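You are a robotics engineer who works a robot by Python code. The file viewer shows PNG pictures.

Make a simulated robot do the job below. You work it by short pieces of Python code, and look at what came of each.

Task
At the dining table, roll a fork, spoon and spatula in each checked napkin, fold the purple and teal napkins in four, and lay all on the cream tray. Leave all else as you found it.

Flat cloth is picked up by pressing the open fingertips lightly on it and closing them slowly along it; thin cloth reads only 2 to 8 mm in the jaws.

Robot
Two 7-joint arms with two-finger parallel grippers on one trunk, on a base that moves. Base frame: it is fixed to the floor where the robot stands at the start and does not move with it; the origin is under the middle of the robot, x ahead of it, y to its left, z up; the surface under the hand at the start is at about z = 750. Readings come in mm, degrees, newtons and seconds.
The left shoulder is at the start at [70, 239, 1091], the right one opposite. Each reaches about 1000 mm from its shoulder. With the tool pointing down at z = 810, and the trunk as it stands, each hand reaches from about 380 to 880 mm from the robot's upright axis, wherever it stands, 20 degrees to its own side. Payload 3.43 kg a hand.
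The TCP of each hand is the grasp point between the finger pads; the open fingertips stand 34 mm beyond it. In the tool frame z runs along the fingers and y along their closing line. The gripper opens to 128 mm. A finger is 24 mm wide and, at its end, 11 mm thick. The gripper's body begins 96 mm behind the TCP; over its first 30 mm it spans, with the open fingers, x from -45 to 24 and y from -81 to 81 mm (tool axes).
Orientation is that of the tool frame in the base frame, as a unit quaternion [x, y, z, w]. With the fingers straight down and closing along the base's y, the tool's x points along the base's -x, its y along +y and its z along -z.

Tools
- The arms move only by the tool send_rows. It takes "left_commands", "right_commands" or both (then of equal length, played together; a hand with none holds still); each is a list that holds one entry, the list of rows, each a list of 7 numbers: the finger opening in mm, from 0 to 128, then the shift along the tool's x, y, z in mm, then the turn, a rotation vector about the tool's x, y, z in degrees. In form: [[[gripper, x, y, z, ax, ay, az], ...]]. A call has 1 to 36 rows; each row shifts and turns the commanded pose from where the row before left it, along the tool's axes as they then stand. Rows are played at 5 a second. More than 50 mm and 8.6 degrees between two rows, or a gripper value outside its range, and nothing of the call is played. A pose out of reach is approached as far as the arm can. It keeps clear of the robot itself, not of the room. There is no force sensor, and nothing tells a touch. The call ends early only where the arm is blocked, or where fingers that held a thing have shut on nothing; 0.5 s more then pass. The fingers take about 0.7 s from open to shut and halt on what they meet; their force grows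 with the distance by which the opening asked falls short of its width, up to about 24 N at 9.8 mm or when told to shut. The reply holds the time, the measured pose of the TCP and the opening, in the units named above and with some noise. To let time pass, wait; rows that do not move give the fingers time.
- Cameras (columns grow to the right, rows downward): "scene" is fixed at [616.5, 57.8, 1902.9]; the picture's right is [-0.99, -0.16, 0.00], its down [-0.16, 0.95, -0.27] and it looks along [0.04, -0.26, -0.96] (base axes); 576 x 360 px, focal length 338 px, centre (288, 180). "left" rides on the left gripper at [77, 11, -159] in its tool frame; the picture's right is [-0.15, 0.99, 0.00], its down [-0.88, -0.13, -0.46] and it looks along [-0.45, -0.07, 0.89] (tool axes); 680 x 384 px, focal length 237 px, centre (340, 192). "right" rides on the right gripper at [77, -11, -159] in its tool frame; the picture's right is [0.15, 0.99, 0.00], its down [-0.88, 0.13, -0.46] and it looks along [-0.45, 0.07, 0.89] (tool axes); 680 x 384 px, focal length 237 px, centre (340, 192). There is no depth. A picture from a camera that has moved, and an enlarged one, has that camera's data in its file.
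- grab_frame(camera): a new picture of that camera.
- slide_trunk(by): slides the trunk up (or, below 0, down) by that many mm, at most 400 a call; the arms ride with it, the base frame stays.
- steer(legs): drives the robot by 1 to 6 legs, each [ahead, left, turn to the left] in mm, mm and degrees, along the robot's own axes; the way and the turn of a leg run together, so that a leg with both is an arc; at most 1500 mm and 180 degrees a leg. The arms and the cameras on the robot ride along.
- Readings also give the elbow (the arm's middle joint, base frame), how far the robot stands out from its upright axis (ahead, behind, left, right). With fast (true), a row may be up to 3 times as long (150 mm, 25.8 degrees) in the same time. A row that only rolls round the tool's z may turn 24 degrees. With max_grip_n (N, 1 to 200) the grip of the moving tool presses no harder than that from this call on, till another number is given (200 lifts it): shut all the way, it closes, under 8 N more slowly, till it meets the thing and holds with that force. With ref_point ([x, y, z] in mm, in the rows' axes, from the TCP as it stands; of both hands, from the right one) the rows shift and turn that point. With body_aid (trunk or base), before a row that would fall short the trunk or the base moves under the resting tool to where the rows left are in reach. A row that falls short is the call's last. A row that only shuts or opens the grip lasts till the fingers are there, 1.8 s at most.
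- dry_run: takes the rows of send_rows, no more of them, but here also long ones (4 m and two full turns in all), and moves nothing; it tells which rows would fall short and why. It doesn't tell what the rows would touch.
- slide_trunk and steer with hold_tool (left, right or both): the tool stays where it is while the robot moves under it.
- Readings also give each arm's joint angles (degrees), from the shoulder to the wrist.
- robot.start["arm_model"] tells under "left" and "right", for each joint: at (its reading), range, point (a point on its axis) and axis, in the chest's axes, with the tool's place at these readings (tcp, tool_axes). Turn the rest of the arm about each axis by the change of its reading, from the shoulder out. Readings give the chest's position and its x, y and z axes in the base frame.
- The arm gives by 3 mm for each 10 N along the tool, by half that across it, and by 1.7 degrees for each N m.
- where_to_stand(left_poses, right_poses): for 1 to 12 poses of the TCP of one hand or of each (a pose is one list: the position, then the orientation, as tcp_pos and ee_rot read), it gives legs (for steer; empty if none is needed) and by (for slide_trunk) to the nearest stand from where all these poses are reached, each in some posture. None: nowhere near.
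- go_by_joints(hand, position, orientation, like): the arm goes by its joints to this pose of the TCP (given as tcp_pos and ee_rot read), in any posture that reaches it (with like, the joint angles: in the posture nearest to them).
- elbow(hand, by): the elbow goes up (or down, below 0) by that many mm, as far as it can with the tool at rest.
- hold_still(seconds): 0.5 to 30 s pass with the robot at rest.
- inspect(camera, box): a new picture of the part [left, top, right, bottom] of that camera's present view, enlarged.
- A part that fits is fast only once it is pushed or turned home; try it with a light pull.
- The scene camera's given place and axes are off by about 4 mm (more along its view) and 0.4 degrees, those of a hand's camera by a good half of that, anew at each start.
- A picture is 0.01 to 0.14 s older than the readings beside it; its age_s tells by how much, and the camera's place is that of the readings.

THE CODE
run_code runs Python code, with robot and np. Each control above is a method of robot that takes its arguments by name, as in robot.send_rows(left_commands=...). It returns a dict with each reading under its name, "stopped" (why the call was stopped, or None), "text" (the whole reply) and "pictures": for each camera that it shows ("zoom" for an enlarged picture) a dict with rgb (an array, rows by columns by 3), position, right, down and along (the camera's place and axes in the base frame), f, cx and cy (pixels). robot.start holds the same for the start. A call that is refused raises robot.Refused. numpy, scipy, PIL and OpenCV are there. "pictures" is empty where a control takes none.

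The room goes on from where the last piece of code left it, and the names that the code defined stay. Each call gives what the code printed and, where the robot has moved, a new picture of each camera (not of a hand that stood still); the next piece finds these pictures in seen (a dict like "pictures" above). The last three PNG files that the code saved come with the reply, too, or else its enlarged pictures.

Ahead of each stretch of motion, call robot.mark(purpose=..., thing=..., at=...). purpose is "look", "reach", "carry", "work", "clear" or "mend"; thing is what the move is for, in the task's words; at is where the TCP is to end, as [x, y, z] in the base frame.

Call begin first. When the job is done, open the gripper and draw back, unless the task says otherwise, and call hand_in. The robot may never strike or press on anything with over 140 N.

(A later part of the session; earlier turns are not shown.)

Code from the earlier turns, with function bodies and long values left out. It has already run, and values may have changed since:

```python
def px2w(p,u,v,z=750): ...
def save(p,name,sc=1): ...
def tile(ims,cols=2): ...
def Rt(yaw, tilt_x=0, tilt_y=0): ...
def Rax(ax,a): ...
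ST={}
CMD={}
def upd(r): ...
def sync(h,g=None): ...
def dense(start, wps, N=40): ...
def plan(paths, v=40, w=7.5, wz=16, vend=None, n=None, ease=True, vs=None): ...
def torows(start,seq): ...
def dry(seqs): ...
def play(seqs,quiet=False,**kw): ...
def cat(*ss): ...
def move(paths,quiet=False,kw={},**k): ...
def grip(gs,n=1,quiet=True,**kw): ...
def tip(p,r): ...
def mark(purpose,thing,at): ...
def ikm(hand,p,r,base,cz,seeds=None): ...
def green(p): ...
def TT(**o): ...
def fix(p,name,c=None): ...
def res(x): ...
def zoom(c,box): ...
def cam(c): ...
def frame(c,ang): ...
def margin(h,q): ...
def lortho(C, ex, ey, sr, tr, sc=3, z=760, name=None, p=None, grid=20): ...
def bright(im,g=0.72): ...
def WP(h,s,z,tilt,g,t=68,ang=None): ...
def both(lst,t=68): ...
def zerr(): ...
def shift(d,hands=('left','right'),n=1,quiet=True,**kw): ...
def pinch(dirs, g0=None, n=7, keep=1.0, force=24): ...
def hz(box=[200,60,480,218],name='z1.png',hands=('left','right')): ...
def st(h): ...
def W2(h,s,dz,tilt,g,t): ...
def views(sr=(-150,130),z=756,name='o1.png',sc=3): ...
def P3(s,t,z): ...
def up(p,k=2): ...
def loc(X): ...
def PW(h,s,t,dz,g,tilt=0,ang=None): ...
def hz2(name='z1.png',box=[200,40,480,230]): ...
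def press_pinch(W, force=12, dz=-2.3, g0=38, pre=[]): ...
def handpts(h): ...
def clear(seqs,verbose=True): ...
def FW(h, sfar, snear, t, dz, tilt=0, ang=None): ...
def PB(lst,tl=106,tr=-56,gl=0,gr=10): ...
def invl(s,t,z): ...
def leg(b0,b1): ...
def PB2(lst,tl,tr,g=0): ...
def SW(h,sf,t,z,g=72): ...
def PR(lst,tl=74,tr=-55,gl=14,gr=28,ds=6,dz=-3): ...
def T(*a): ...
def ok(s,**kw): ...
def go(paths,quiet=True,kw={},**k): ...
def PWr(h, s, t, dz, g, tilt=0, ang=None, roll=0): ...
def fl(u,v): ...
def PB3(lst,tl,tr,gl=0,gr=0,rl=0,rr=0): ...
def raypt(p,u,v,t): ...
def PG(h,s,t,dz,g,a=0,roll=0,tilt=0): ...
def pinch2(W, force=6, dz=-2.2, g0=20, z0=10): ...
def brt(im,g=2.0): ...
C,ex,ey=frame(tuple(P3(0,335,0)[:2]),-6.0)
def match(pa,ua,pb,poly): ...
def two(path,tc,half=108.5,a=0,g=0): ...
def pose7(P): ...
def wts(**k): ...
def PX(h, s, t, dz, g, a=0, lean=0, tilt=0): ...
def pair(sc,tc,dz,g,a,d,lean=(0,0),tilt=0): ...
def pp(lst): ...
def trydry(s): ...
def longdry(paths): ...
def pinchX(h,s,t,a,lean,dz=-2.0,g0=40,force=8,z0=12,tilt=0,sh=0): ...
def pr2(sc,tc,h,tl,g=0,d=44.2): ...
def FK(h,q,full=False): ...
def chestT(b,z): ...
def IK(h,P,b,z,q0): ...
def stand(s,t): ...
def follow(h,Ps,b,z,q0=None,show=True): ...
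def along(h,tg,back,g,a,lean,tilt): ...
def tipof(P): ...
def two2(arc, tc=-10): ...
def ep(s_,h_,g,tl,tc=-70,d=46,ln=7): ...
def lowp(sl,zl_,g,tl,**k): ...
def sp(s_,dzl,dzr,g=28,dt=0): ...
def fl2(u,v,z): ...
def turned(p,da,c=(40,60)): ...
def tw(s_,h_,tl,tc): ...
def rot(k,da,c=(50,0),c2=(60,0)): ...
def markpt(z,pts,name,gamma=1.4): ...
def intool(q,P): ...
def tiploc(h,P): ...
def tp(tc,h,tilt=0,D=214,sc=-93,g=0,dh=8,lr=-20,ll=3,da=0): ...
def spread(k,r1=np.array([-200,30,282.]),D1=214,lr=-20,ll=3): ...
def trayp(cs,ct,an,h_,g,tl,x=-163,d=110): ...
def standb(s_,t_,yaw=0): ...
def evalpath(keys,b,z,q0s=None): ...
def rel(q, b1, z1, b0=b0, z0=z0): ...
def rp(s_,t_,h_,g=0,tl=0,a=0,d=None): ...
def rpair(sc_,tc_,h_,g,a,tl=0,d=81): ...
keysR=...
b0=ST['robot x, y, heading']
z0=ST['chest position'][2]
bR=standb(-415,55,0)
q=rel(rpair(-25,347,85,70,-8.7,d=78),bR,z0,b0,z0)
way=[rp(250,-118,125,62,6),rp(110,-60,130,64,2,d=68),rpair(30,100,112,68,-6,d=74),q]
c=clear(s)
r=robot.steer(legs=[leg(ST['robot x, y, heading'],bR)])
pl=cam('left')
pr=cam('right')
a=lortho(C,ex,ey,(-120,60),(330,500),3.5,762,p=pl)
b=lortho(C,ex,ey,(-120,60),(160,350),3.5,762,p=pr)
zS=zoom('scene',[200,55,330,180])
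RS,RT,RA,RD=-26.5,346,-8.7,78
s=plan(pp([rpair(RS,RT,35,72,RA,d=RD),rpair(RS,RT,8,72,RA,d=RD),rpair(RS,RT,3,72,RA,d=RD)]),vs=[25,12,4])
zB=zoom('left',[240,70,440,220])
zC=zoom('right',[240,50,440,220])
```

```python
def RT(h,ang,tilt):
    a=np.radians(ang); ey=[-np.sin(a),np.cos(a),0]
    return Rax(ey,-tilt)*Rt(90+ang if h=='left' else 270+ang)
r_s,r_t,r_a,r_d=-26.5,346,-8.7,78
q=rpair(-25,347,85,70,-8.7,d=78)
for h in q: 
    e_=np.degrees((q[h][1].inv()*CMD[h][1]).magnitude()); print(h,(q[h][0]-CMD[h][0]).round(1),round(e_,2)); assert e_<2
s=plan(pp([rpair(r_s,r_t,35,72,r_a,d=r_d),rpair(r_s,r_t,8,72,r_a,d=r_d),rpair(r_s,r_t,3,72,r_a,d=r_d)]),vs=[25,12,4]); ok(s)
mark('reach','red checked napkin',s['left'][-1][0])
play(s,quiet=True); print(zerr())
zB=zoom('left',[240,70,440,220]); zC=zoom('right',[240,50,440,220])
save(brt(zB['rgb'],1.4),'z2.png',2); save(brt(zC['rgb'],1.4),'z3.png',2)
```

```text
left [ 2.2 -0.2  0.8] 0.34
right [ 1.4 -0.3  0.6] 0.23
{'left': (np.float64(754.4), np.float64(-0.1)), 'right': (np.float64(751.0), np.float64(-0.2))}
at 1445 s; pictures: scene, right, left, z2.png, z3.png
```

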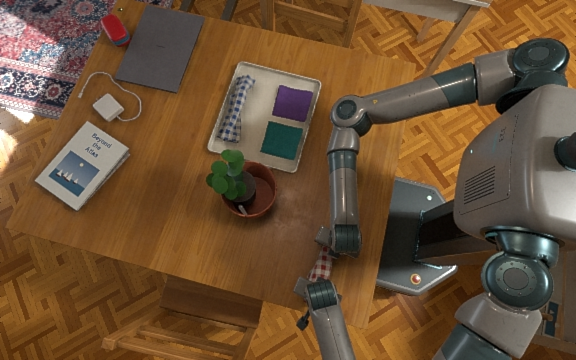

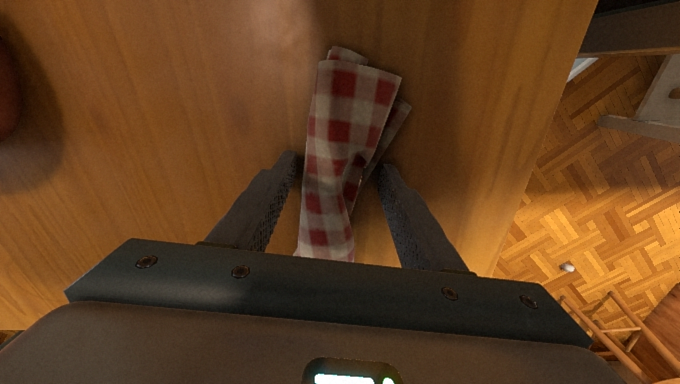

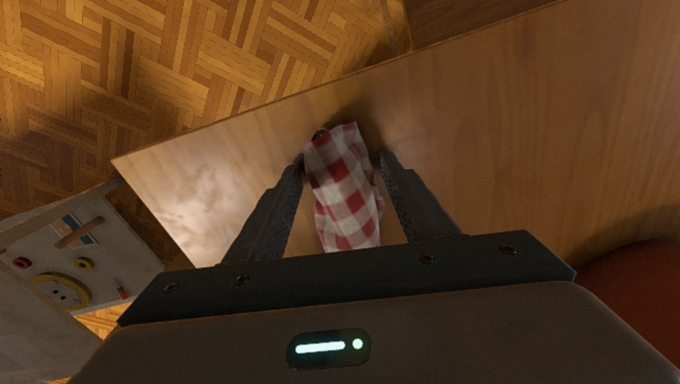

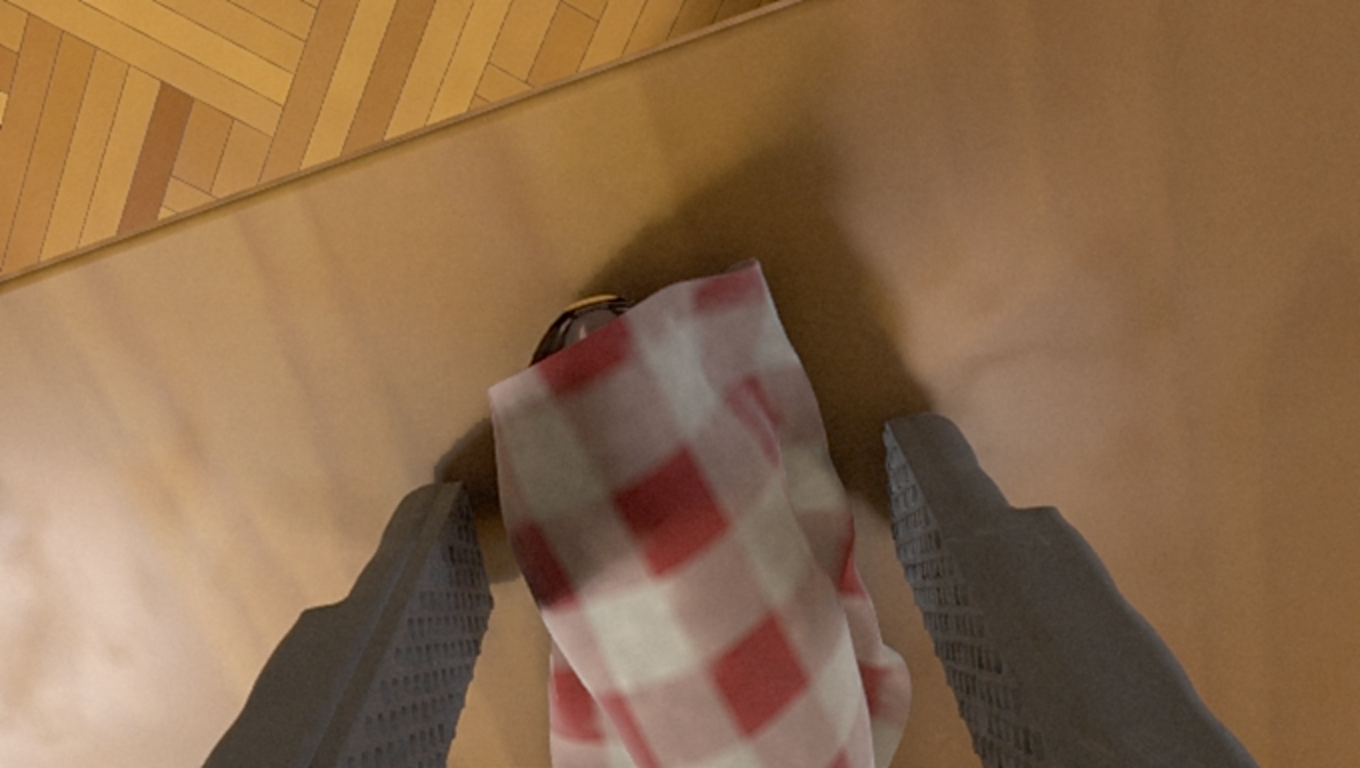

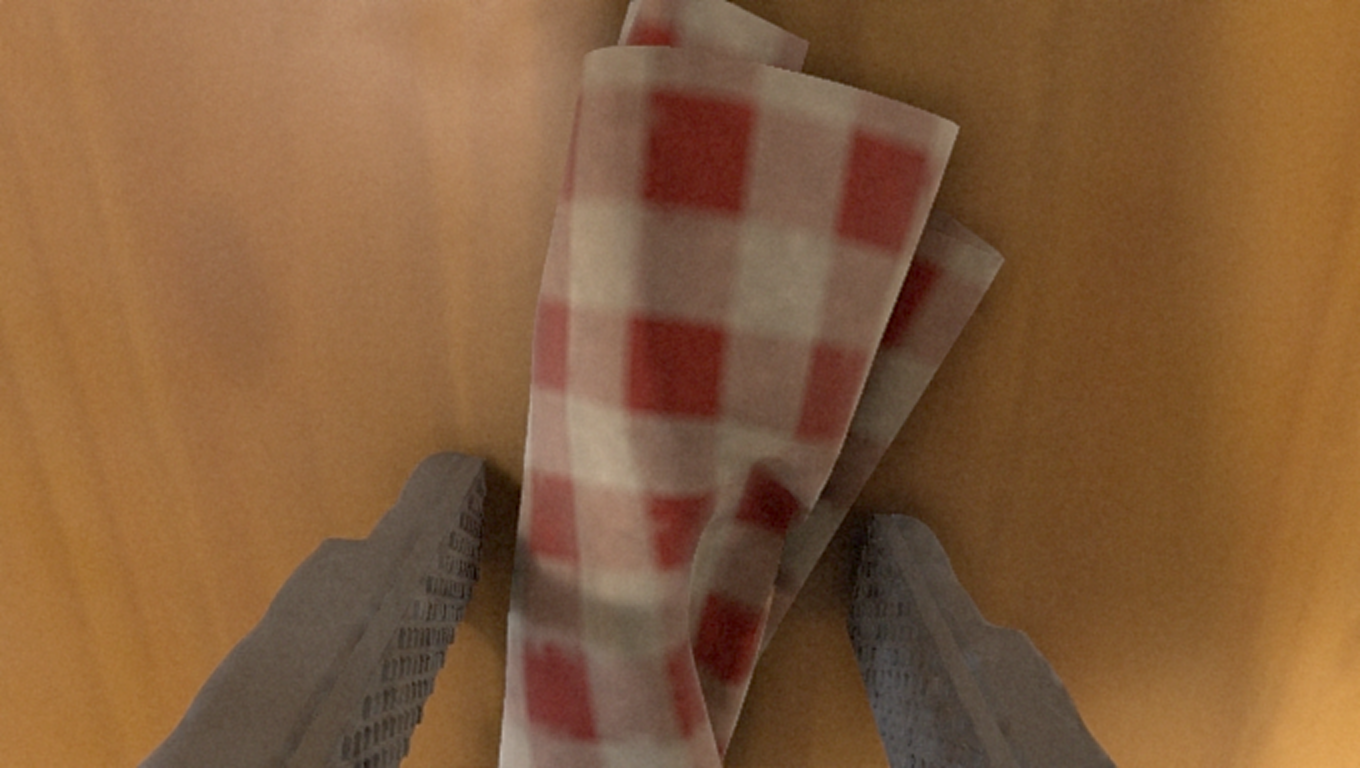

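```python
r_s,r_a=-23,-6.2
s=plan(pp([rpair(r_s,r_t,(1.0,1.0),66,r_a,d=r_d)]),n=2); ok(s); play(s,quiet=True); print(zerr())
s=plan(pp([rpair(r_s,r_t,(1.0,1.0),0,r_a,d=r_d)]),n=1); play(s,quiet=True,max_grip_n=5); print(ST['left_opening'],ST['right_opening'],ST['time'])
for i in range(4):
    a_=(ST['left_opening'],ST['right_opening'])
    r=robot.hold_still(seconds=0.5); upd(r); print(ST['left_opening'],ST['right_opening'],zerr())
    if abs(ST['left_opening']-a_[0])<1.2 and abs(ST['right_opening']-a_[1])<1.2: break
zB=zoom('left',[240,70,440,220]); zC=zoom('right',[240,50,440,220])
save(brt(zB['rgb'],1.4),'z2.png',2); save(brt(zC['rgb'],1.4),'z3.png',2)
```

```text
{'left': (np.float64(752.2), np.float64(-0.3)), 'right': (np.float64(748.9), np.float64(-0.3))}
41.2 21.8 1449.5
41.2 21.8 {'left': (np.float64(752.0), np.float64(-0.5)), 'right': (np.float64(749.4), np.float64(0.2))}
at 1450 s; pictures: scene, right, left, z2.png, z3.png
```

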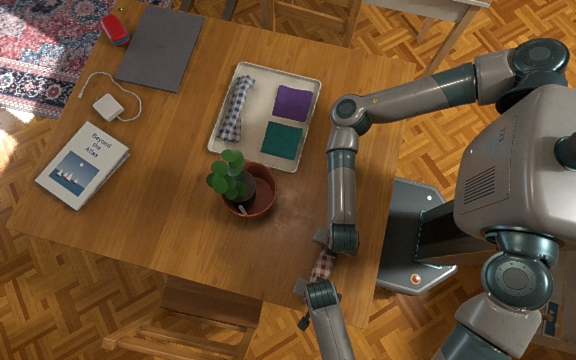

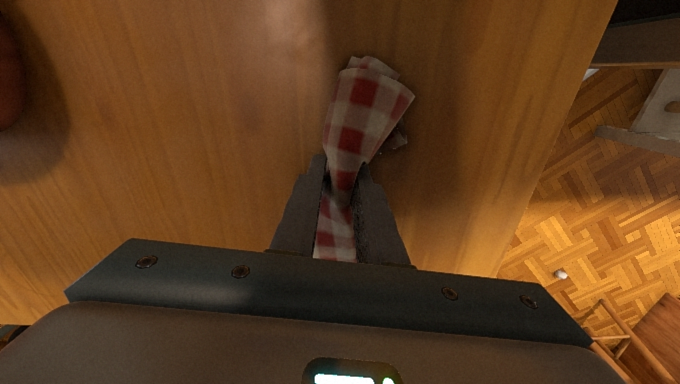

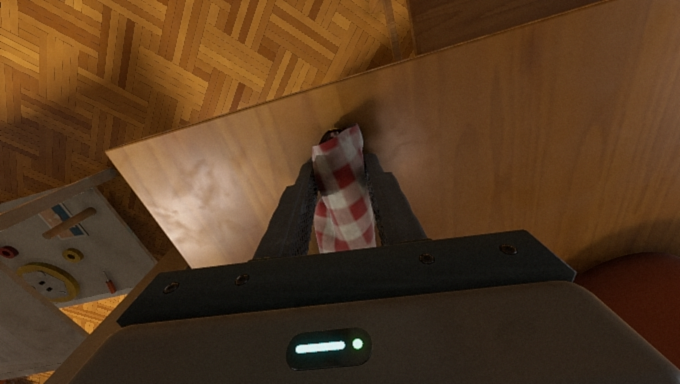

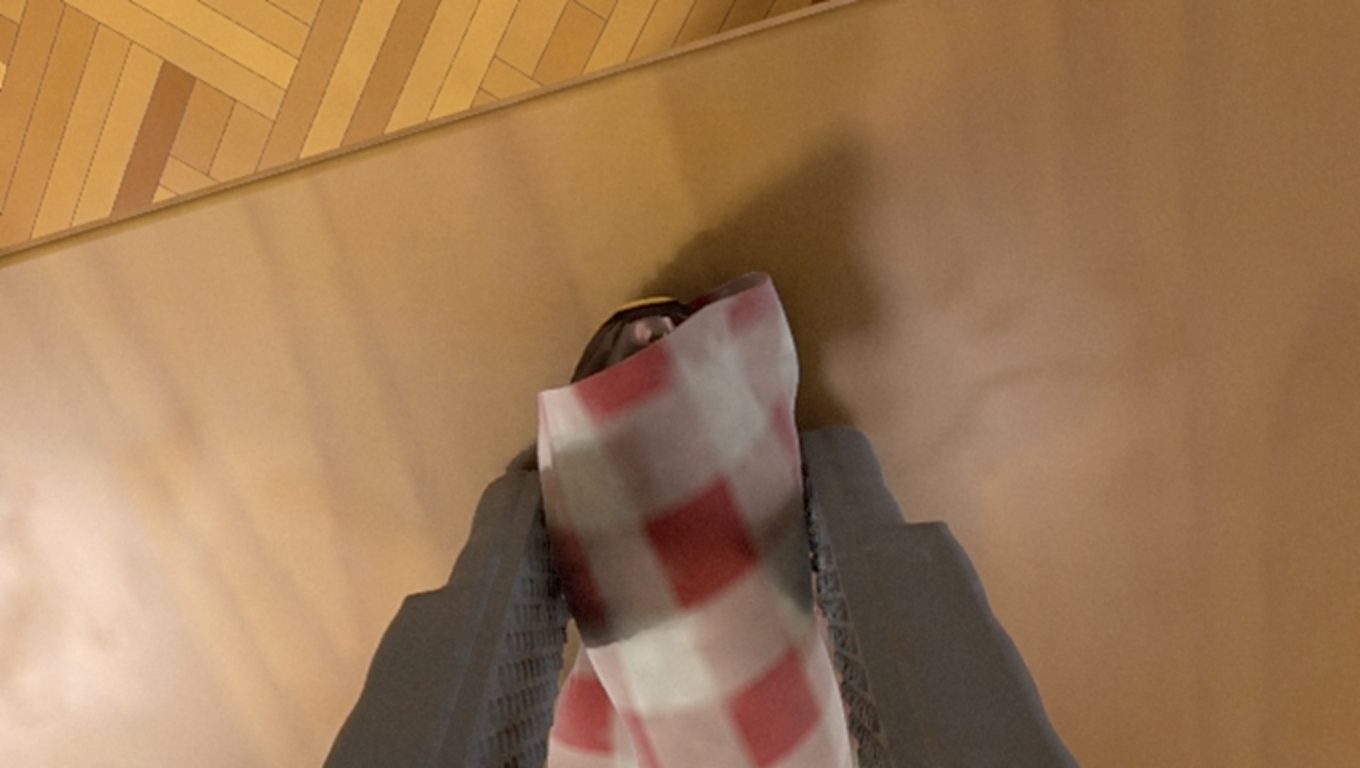

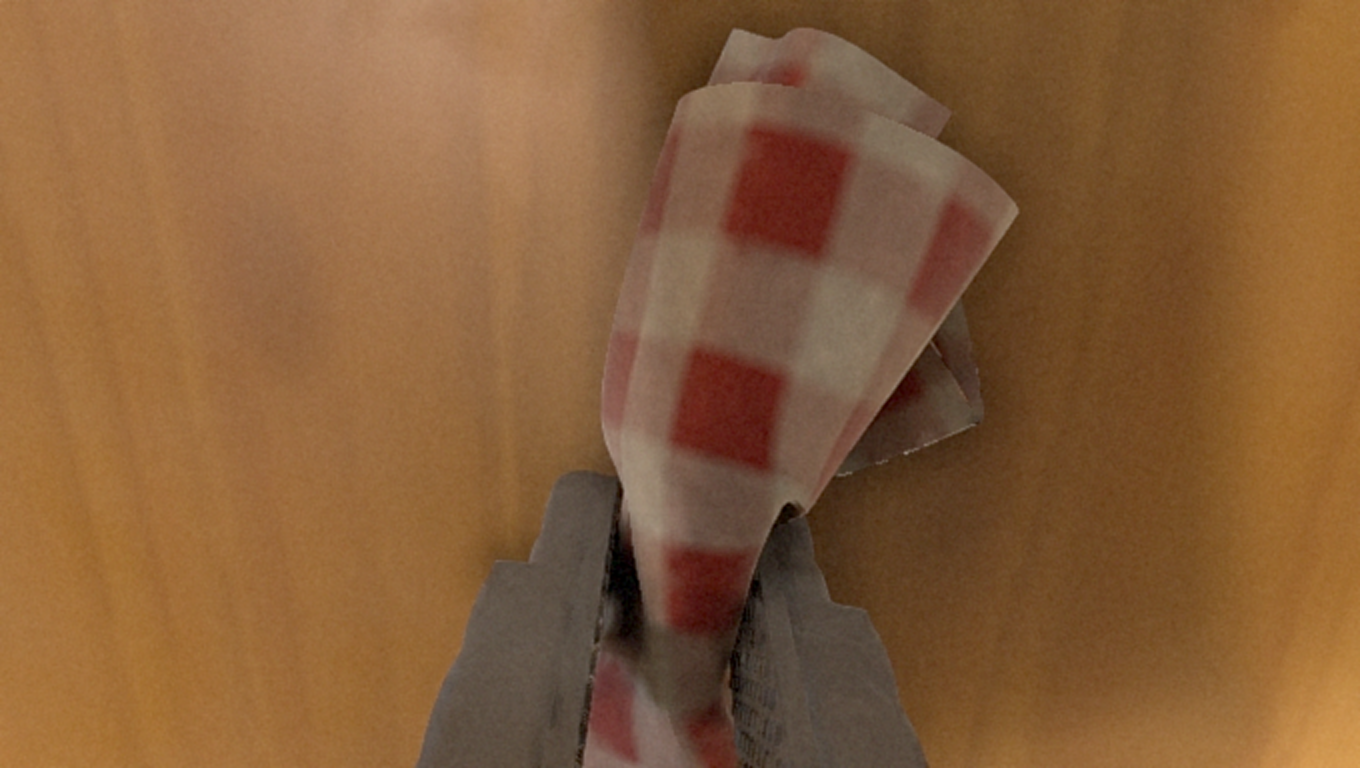

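```python
s=plan(pp([rpair(r_s,r_t-1,9,0,r_a,d=r_d),rpair(r_s+2,r_t-14,26,0,r_a,d=r_d)]),vs=[5,10]); ok(s)
mark('carry','red checked napkin',s['left'][-1][0])
play(s,quiet=True); print(ST['left_opening'],ST['right_opening'],zerr())
zB=zoom('left',[240,70,440,220]); zC=zoom('right',[240,50,440,220])
save(brt(zB['rgb'],1.4),'z2.png',2); save(brt(zC['rgb'],1.4),'z3.png',2)
```

```text
40.9 8.2 {'left': (np.float64(777.2), np.float64(-0.3)), 'right': (np.float64(774.2), np.float64(0.0))}
at 1452 s; pictures: scene, right, left, z2.png, z3.png
```

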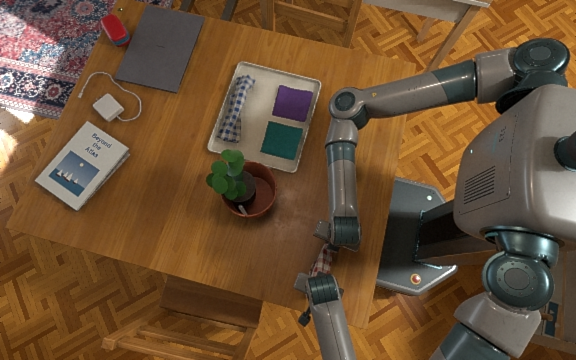

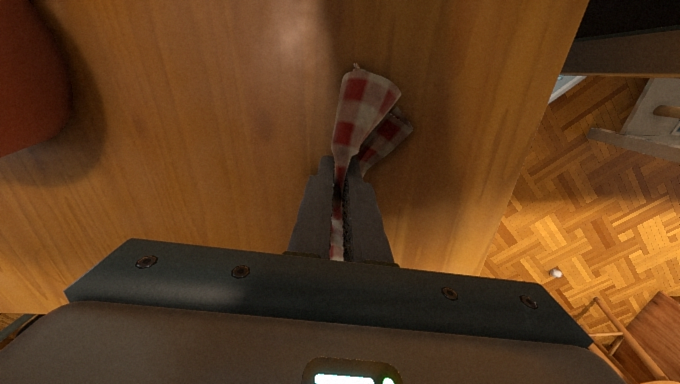

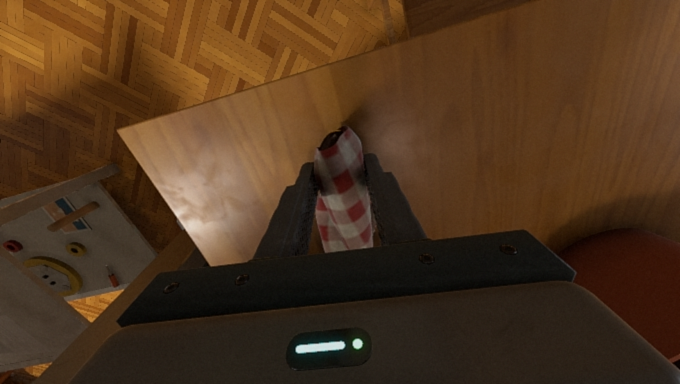

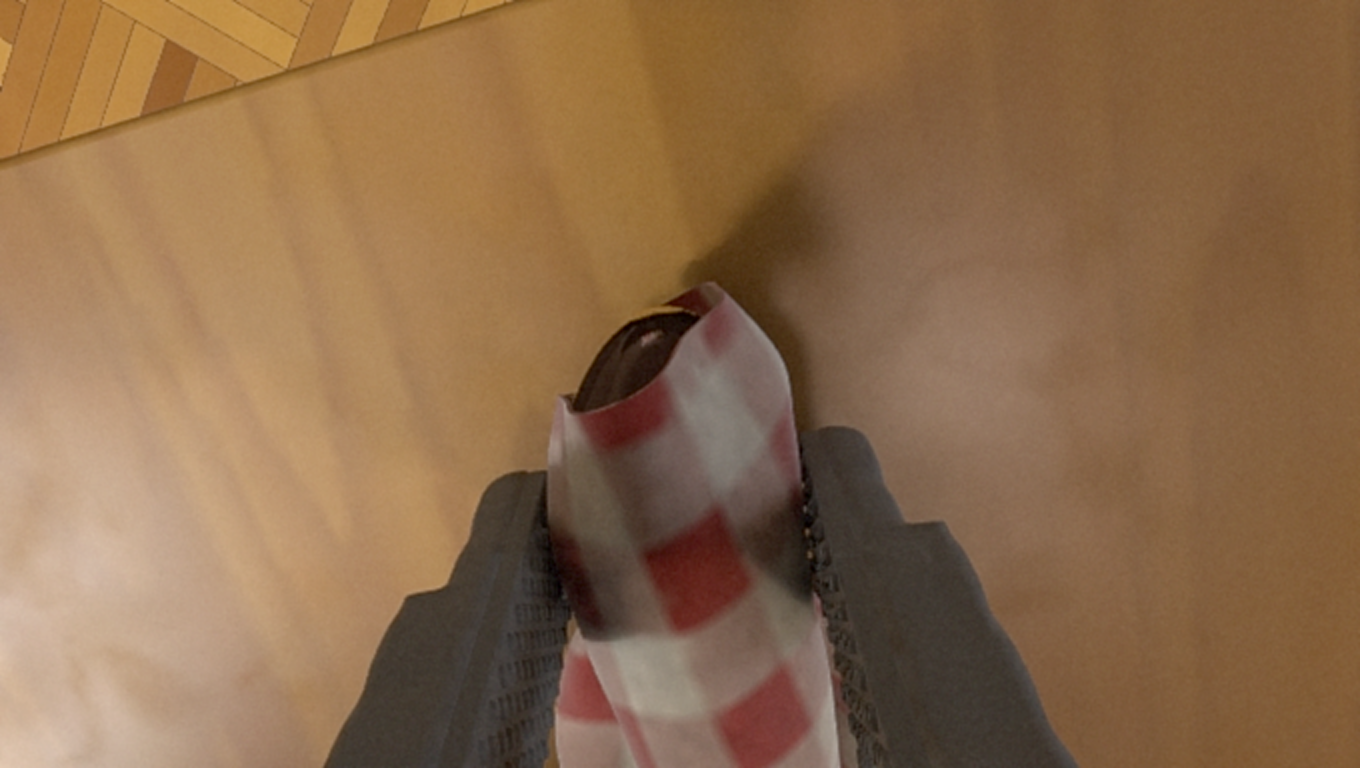

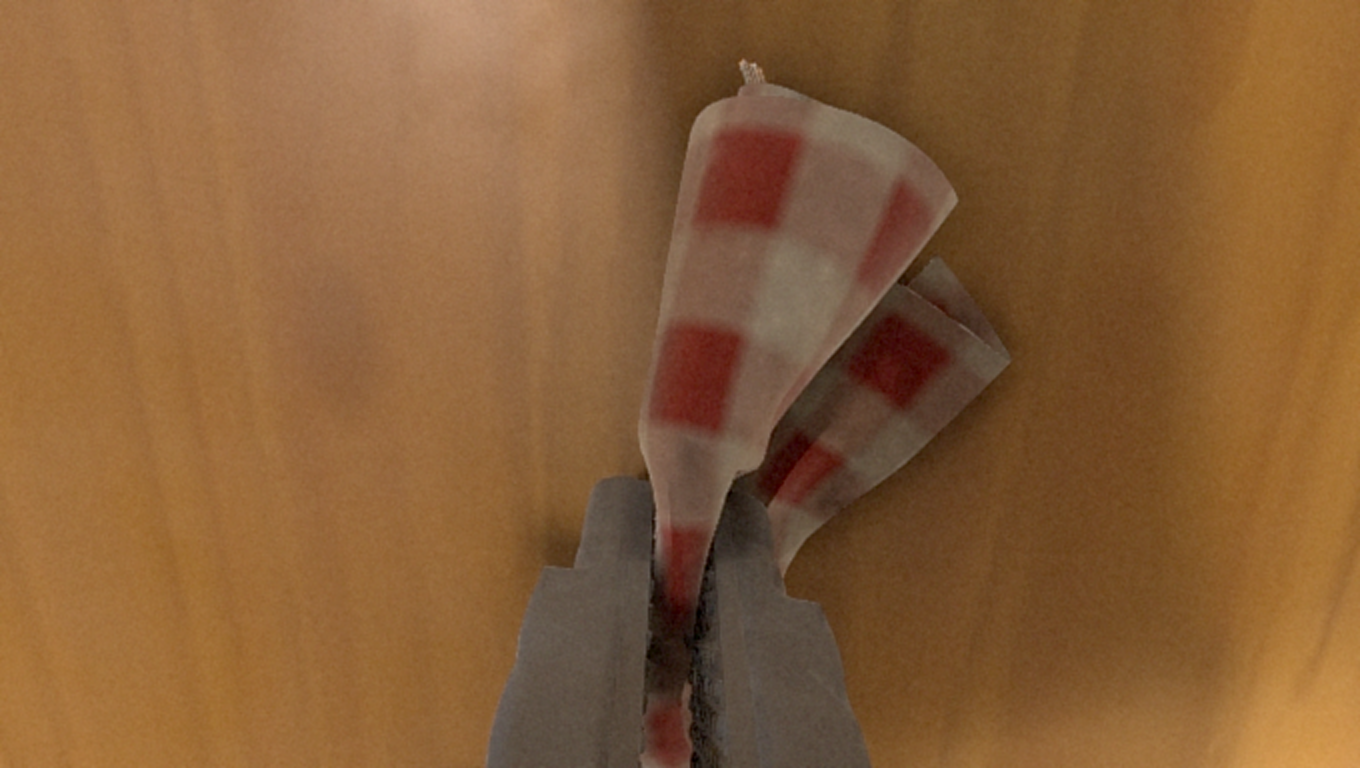

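```python
def rr(s_,t_,h_,a,tl=0,g=0): return rpair(s_,t_,h_,g,a,tl,d=r_d)
way=[rr(-14,260,48,-5),rr(5,110,68,-2),rr(55,-35,88,1),rr(150,-103,94,3,2),rr(255,-108,88,5,4),rr(305,-108,70,6,5)]
s=plan(pp(way),vs=[20,30,32,30,26,18]); print(len(s['left'])); ok(s); c=clear(s); assert c['left']['pot']>20 and c['left']['leaves']>12
mark('carry','red checked napkin',PX('left',335,-29,8,0)[0])
play(s,quiet=True); print(ST['left_opening'],ST['right_opening'],zerr())
zB=zoom('left',[240,70,440,250]); zC=zoom('right',[240,40,440,250]); zS=zoom('scene',[215,70,315,170])
save(brt(zS['rgb'],1.5),'z1.png',2); save(brt(zB['rgb'],1.4),'z2.png',2); save(brt(zC['rgb'],1.3),'z3.png',2)
```

```text
26
{'left': {'pot': 104, 'leaves': 24, 'body_z': 162}, 'right': {'pot': 123, 'leaves': 188, 'body_z': 158}}
STOPPED stopped in row 14 (left hand): the held thing left the tool; the commanded pose is now the measured one
time: 1454.9
left_tcp_pos: [543.3, -265.8, 870.4]
left_ee_rot: [0.74, 0.673, 0.003, -0.001]
left_opening: 0.0
left_joint angles: [67.7, 19.5, -84.7, 117.5, 69.9, -97.6, 6.2]
left_elbow: [576.0, 70.0, 1075.9]
right_tcp_pos: [527.3, -421.2, 866.2]
right_ee_rot: [-0.67, 0.743, 0.0, 0.002]
right_opening: 8.2
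right_joint angles: [71.7, 37.7, -89.9, 125.9, 71.3, -89.4, -1.8]
right_elbow: [446.0, -749.0, 1118.0]
left joints allow a turn about the tool's z of: [180.0, -170.0]
right joints allow a turn about the tool's z of: [180.0, -170.0]
trunk travel left (down, up): [-711.0, 229.0]
robot x, y, head
left [ 543.3 -265.8  870.4] err [0. 0. 0.] rot err 0.0 open 0.0 z [ 0.    0.01 -1.  ] x [0.09 1.   0.01] q [68, 20, -85, 118, 70, -98, 6] elb [576.0, 70.0, 1075.9]
right [ 527.3 -421.2  866.2] err [0. 0. 0.] rot err 0.0 open 8.2 z [ 0.  0. -1.] x [-0.1  -0.99 -0.  ] q [72, 38, -90, 126, 71, -89, -2] elb [446.0, -749.0, 1118.0]
t 1454.9 base [88.2, -232.6, -6.0] chest [92.2, -235.6, 1230.4] stopped stopped in row 14 (left hand): the held thing left the tool; the commanded pose is now the measured one
Traceback (most recent call last):
  File "code451", line 6, in <module>
    play(s,quiet=True); print(ST['left_opening'],ST['right_opening'],zerr())
    ~~~~^^^^^^^^^^^^^^
RuntimeError: stopped
at 1455 s; pictures: scene, right, left
```

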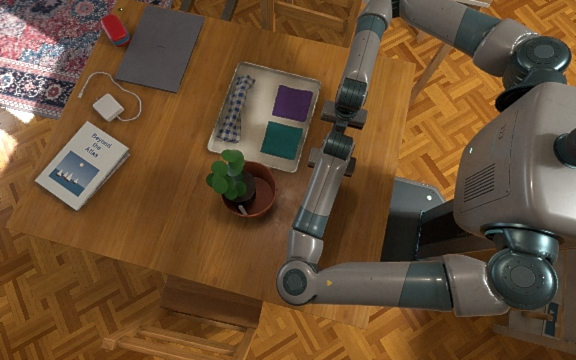

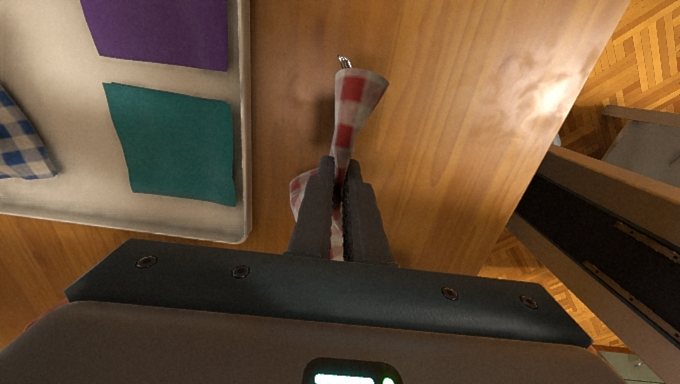

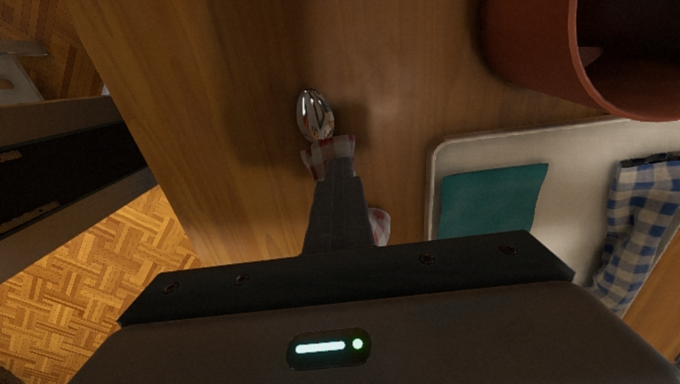

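```python
print(loc(tipof(CMD['left'])),loc(tipof(CMD['right'])))
zB=zoom('left',[260,70,420,250]); zC=zoom('right',[260,40,420,262]); zS=zoom('scene',[305,120,385,210])
save(brt(zS['rgb'],1.7),'z1.png',2); save(brt(zB['rgb'],1.6),'z2.png',2); save(brt(zC['rgb'],1.4),'z3.png',2)
```

```text
[40.1 69.4 86.4] [ 40.5 -86.9  82.2]
at 1459 s; pictures: z1.png, z2.png, z3.png
```

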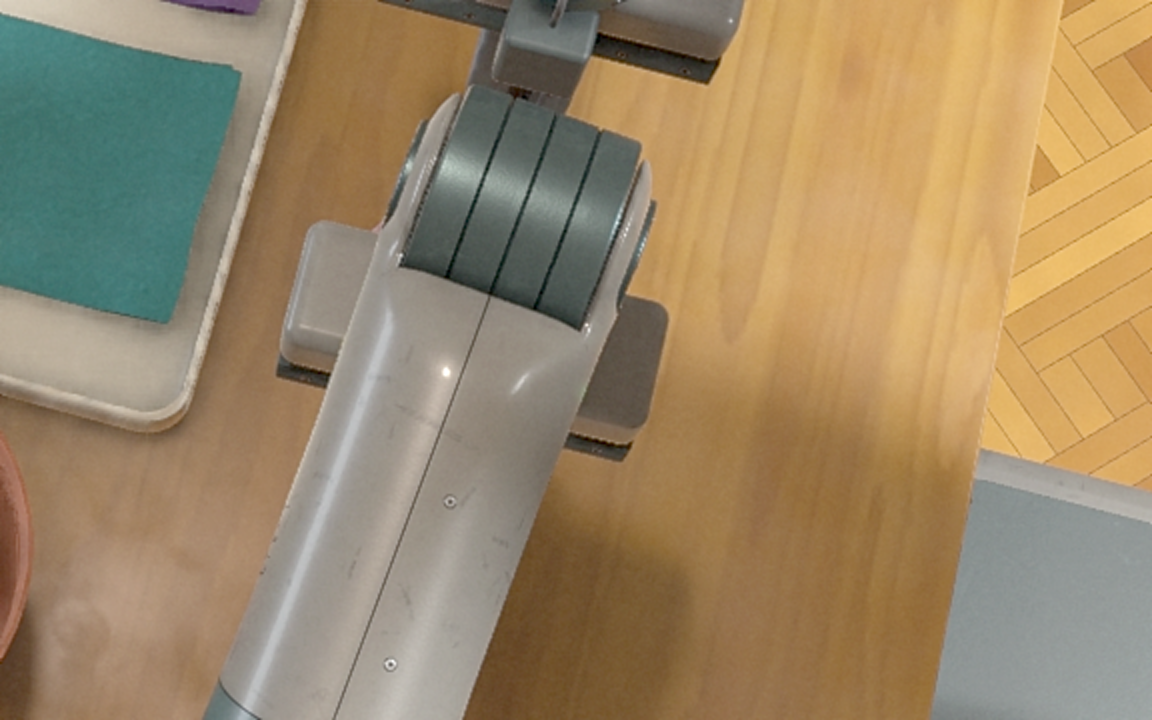

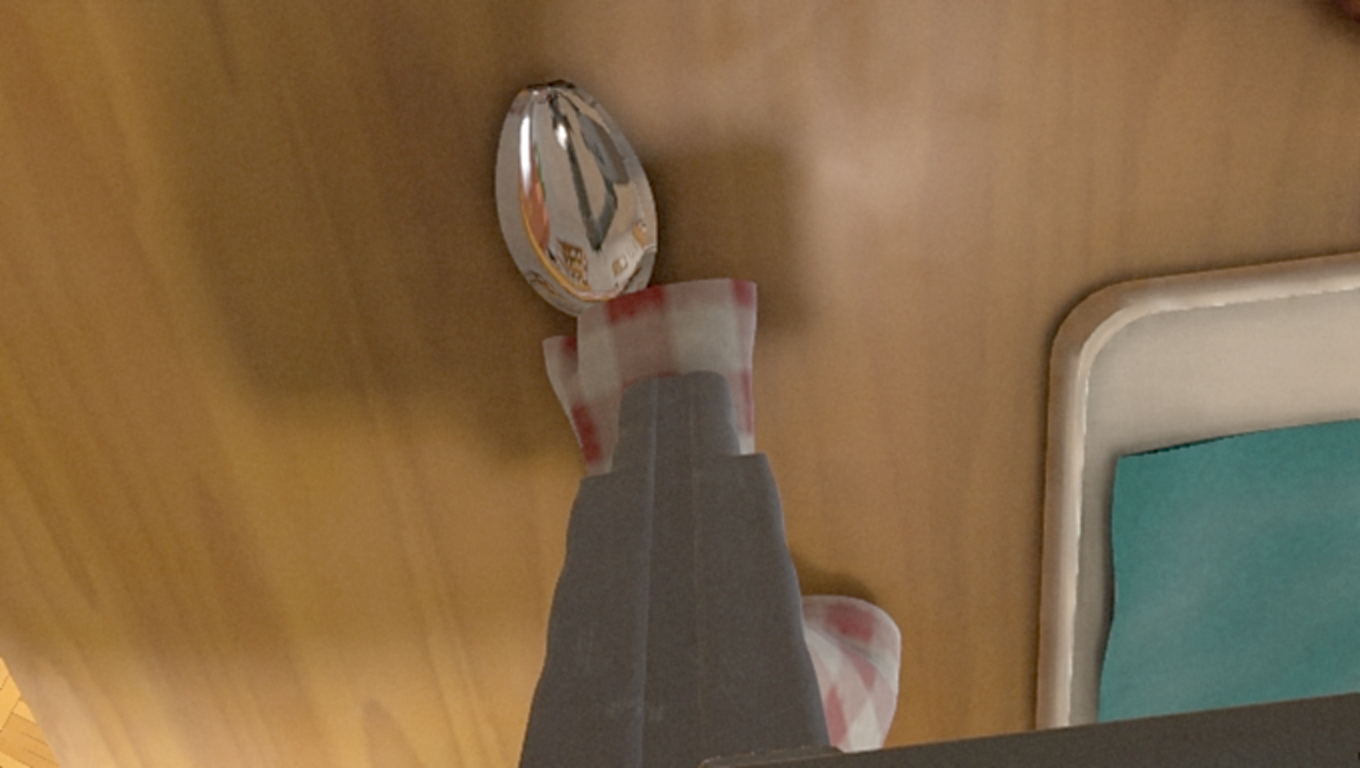

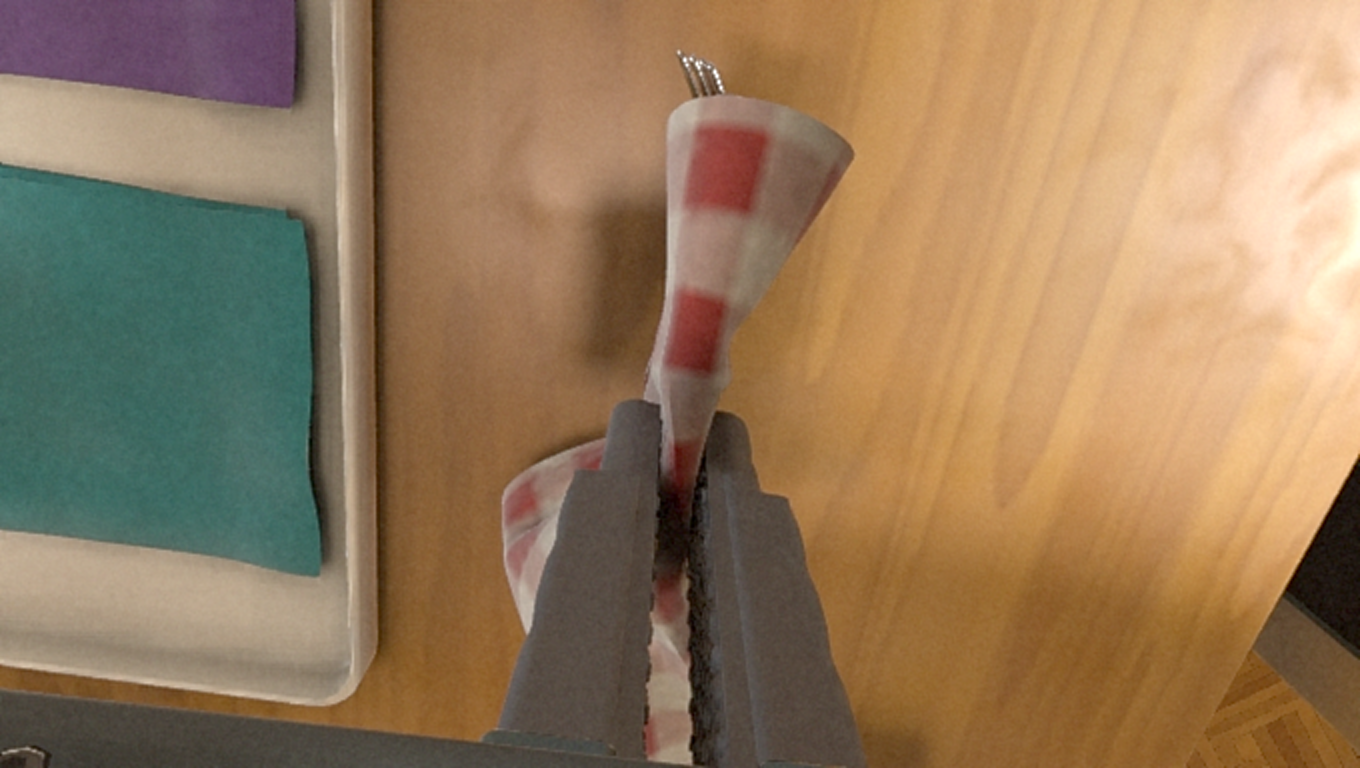

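```python
for z in (751,756): print('tip',z,loc(px2w(zB,548/2,80/2,z)))
for z in (755,765,775): print('rear',z,loc(px2w(zB,602/2,318/2,z)),'sides',loc(px2w(zB,496/2,180/2,z)),loc(px2w(zB,657/2,215/2,z)),'cloth end',loc(px2w(zB,755/2,280/2,z)),loc(px2w(zB,543/2,340/2,z)))
print('lump',loc(px2w(zB,900/2,640/2,760)),loc(px2w(zC,503/2,495/2,760))); T((zB,900/2,640/2),(zC,503/2,497/2))
zB2=zoom('left',[290,80,375,165]); save(brt(zB2['rgb'],1.9),'z2.png',2)
```

```text
tip 751 [ 15.8 134.5   1. ]
tip 756 [ 16.4 134.7   6. ]
rear 755 [19.2 73.1  5. ] sides [ -1.9 113.    5. ] [38.4 98.4  5. ] cloth end [62.4 77.7  5. ] [ 1.8 69.2  5. ]
rear 765 [20.4 75.7 15. ] sides [  0.  114.2  15. ] [ 38.9 100.1  15. ] cloth end [62.  80.2 15. ] [ 3.6 71.9 15. ]
rear 775 [21.6 78.3 25. ] sides [  2.  115.3  25. ] [ 39.4 101.8  25. ] cloth end [61.6 82.6 25. ] [ 5.4 74.7 25. ]
lump [ 95.8 -41.5  10. ] [ 94.4 -31.7  10. ]
[ 93.6 -35.3  18.8] [0.8 0.8]
at 1462 s; pictures: z2.png
```

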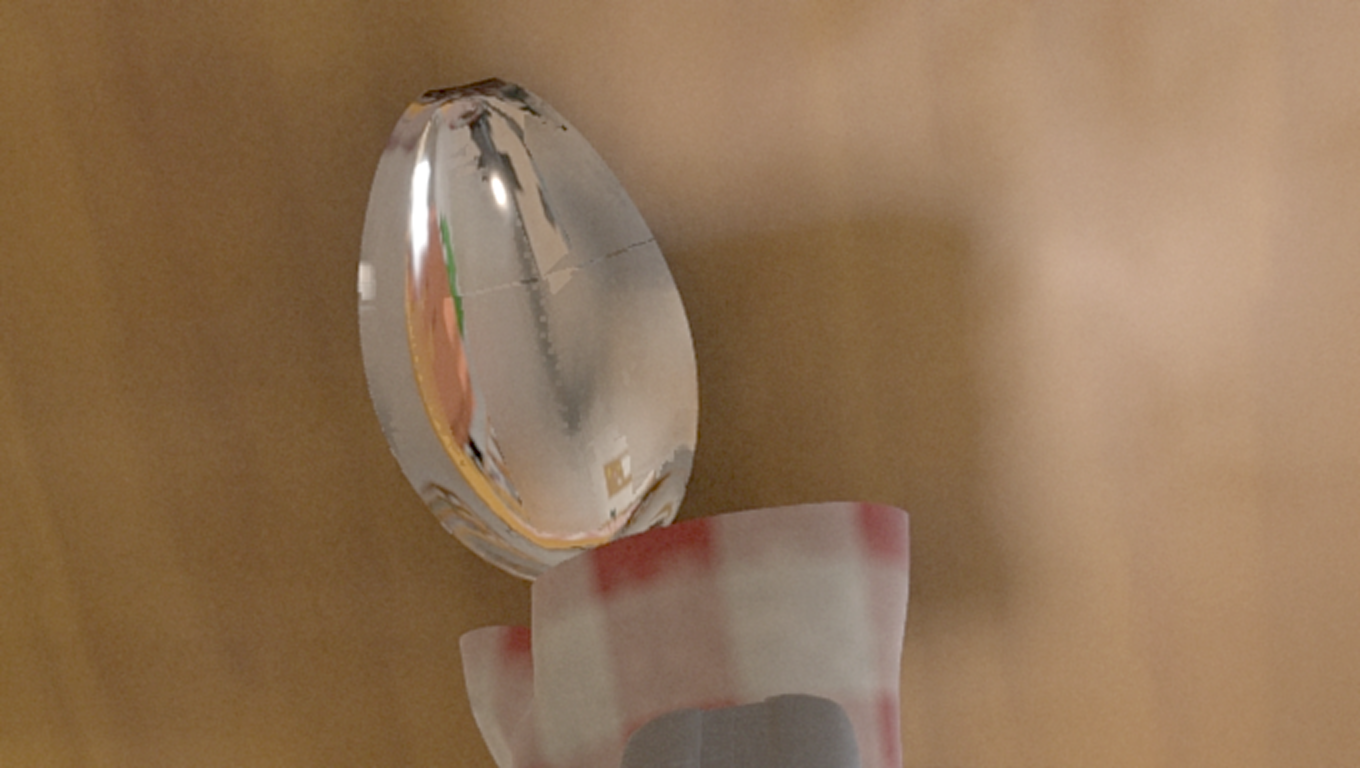

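```python
s=plan({'left':[PX('left',28,130,75,50,0,8),PX('left',15,165,45,64,0,18)]},vs=[30,22]); ok(s); c=clear(s); assert c['left']['pot']>20
mark('mend','spoon',s['left'][-1][0])
play(s,quiet=True,max_grip_n=200); print(ST['left_opening'],ST['right_opening'])
zB=zoom('left',[270,130,410,255]); zC=zoom('right',[260,40,420,262]); zS=zoom('scene',[305,120,385,210])
save(brt(zS['rgb'],1.7),'z1.png',2); save(brt(zB['rgb'],1.6),'z2.png',2); save(brt(zC['rgb'],1.4),'z3.png',2)
```

```text
{'left': {'pot': 93, 'leaves': 146, 'body_z': 162}}
64.7 8.2
at 1468 s; pictures: scene, left, z1.png, z2.png, z3.png
```

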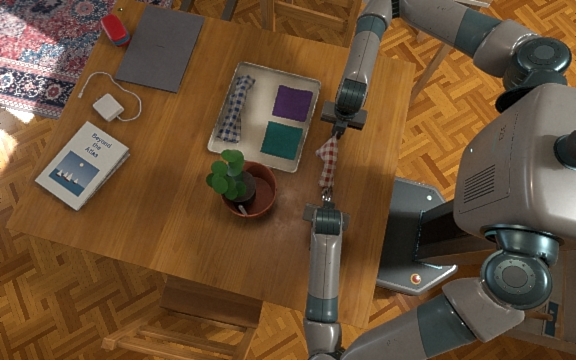

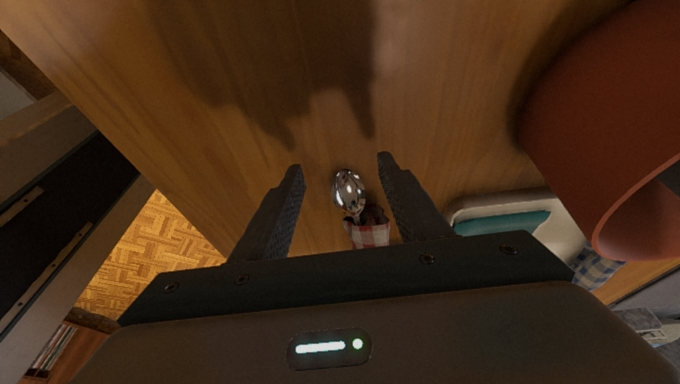

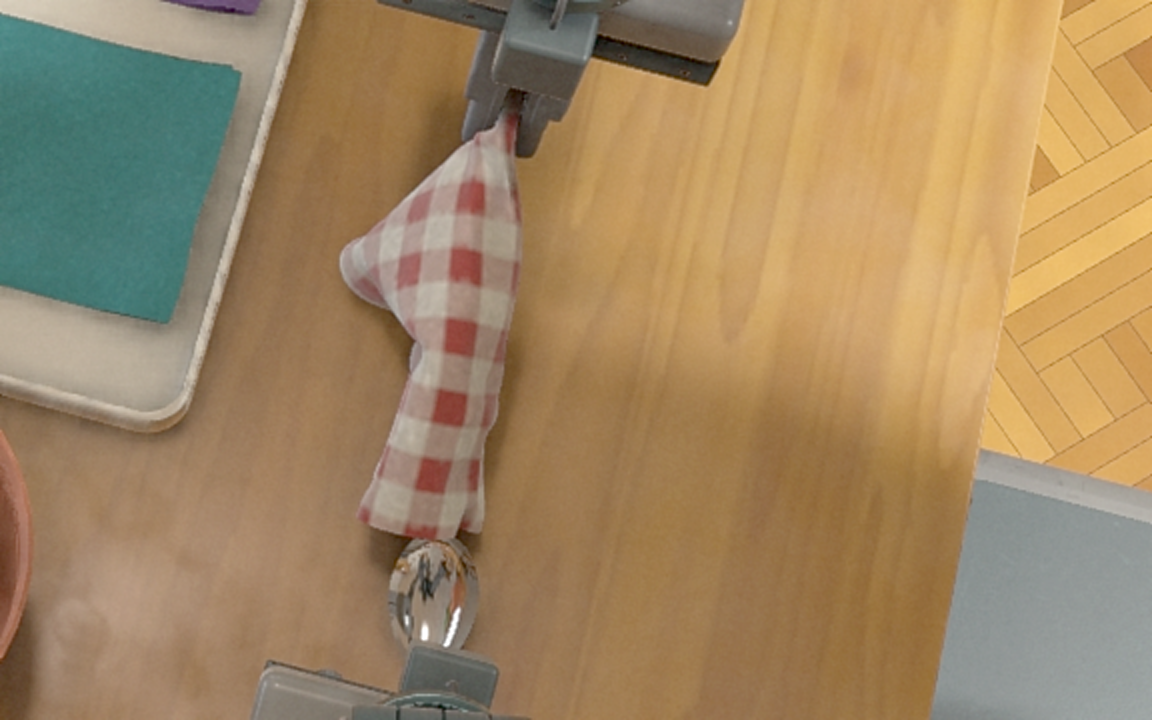

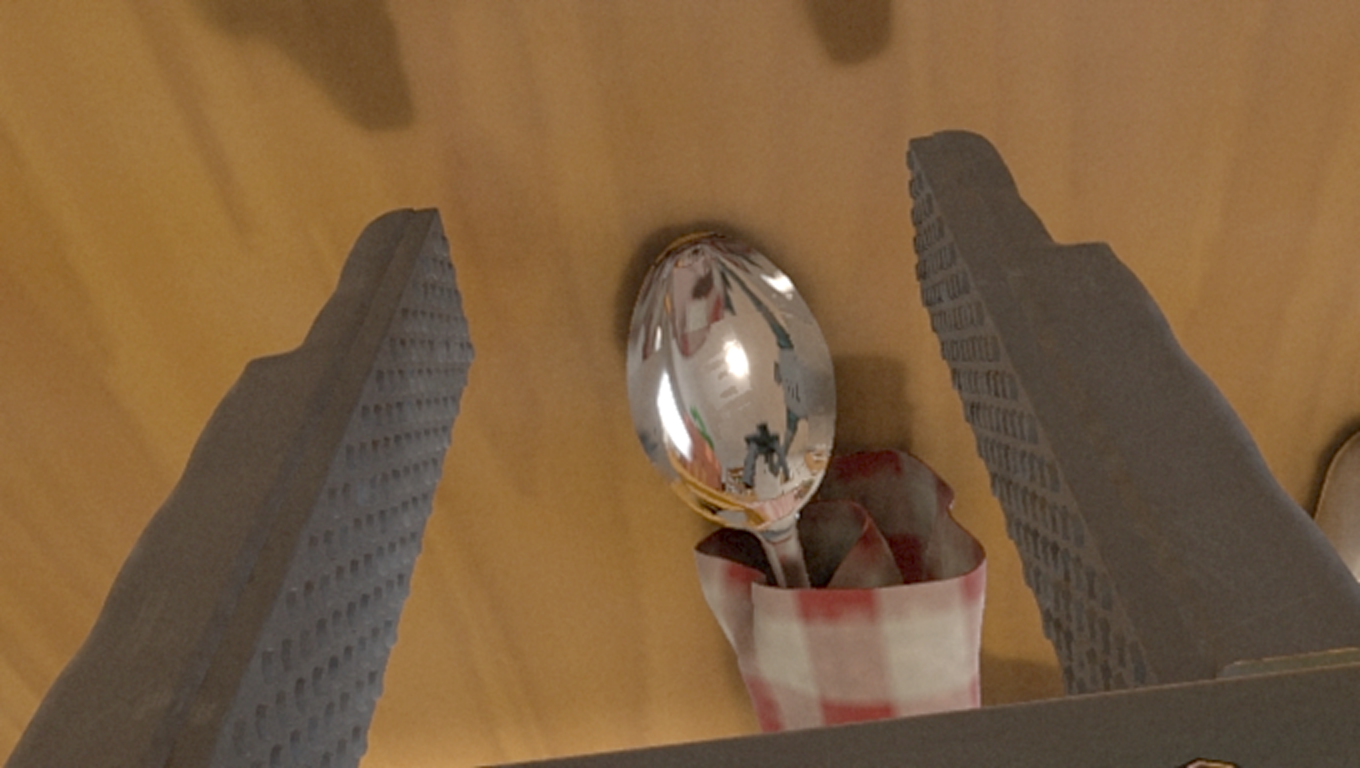

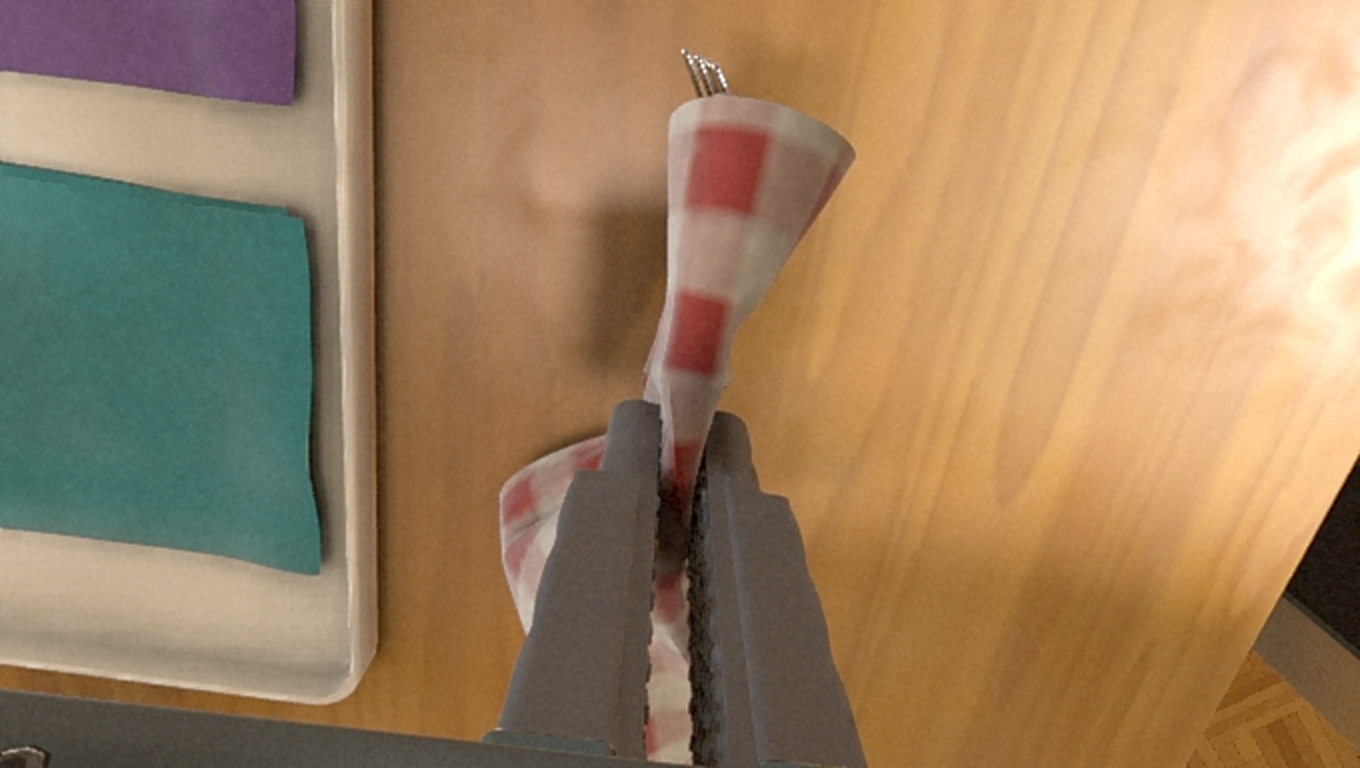

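```python
print('tip'); T((zB,700/2,233/2),(zB2,462/2,83/2))
print('near side'); T((zB,627/2,370/2),(zS,478/2,595/2),(zB2,359/2,300/2))
print('far side'); T((zB,835/2,400/2),(zS,388/2,595/2),(zB2,697/2,390/2))
print('top flap near corner'); T((zB,752/2,584/2),(zS,456/2,539/2),(zB2,533/2,585/2))
print('top flap far corner'); T((zB,986/2,555/2),(zS,360/2,517/2),(zB2,908/2,512/2))
print('inner near'); T((zB,696/2,549/2),(zS,482/2,530/2),(zB2,461/2,635/2))
zB3=zoom('left',[325,185,395,250]); save(brt(zB3['rgb'],2.0),'z2.png',2)
zS3=zoom('scene',[312,172,344,204]); save(brt(zS3['rgb'],1.6),'z1.png',2)
```

```text
tip
[ 16.  134.6   5.2] [0.6 0.6]
near side
[ -1.2 106.5  10.9] [1.7 7.6 6.2]
far side
[ 37.4 104.2  19.9] [1.  6.7 6.1]
top flap near corner
[17.2 85.4 46. ] [0.4 2.  1.6]
top flap far corner
[59.2 88.  48.2] [0.5 2.  1.7]
inner near
[ 5.9 74.8 28.2] [0.9 1.2 0.3]
at 1470 s; pictures: z2.png, z1.png
```

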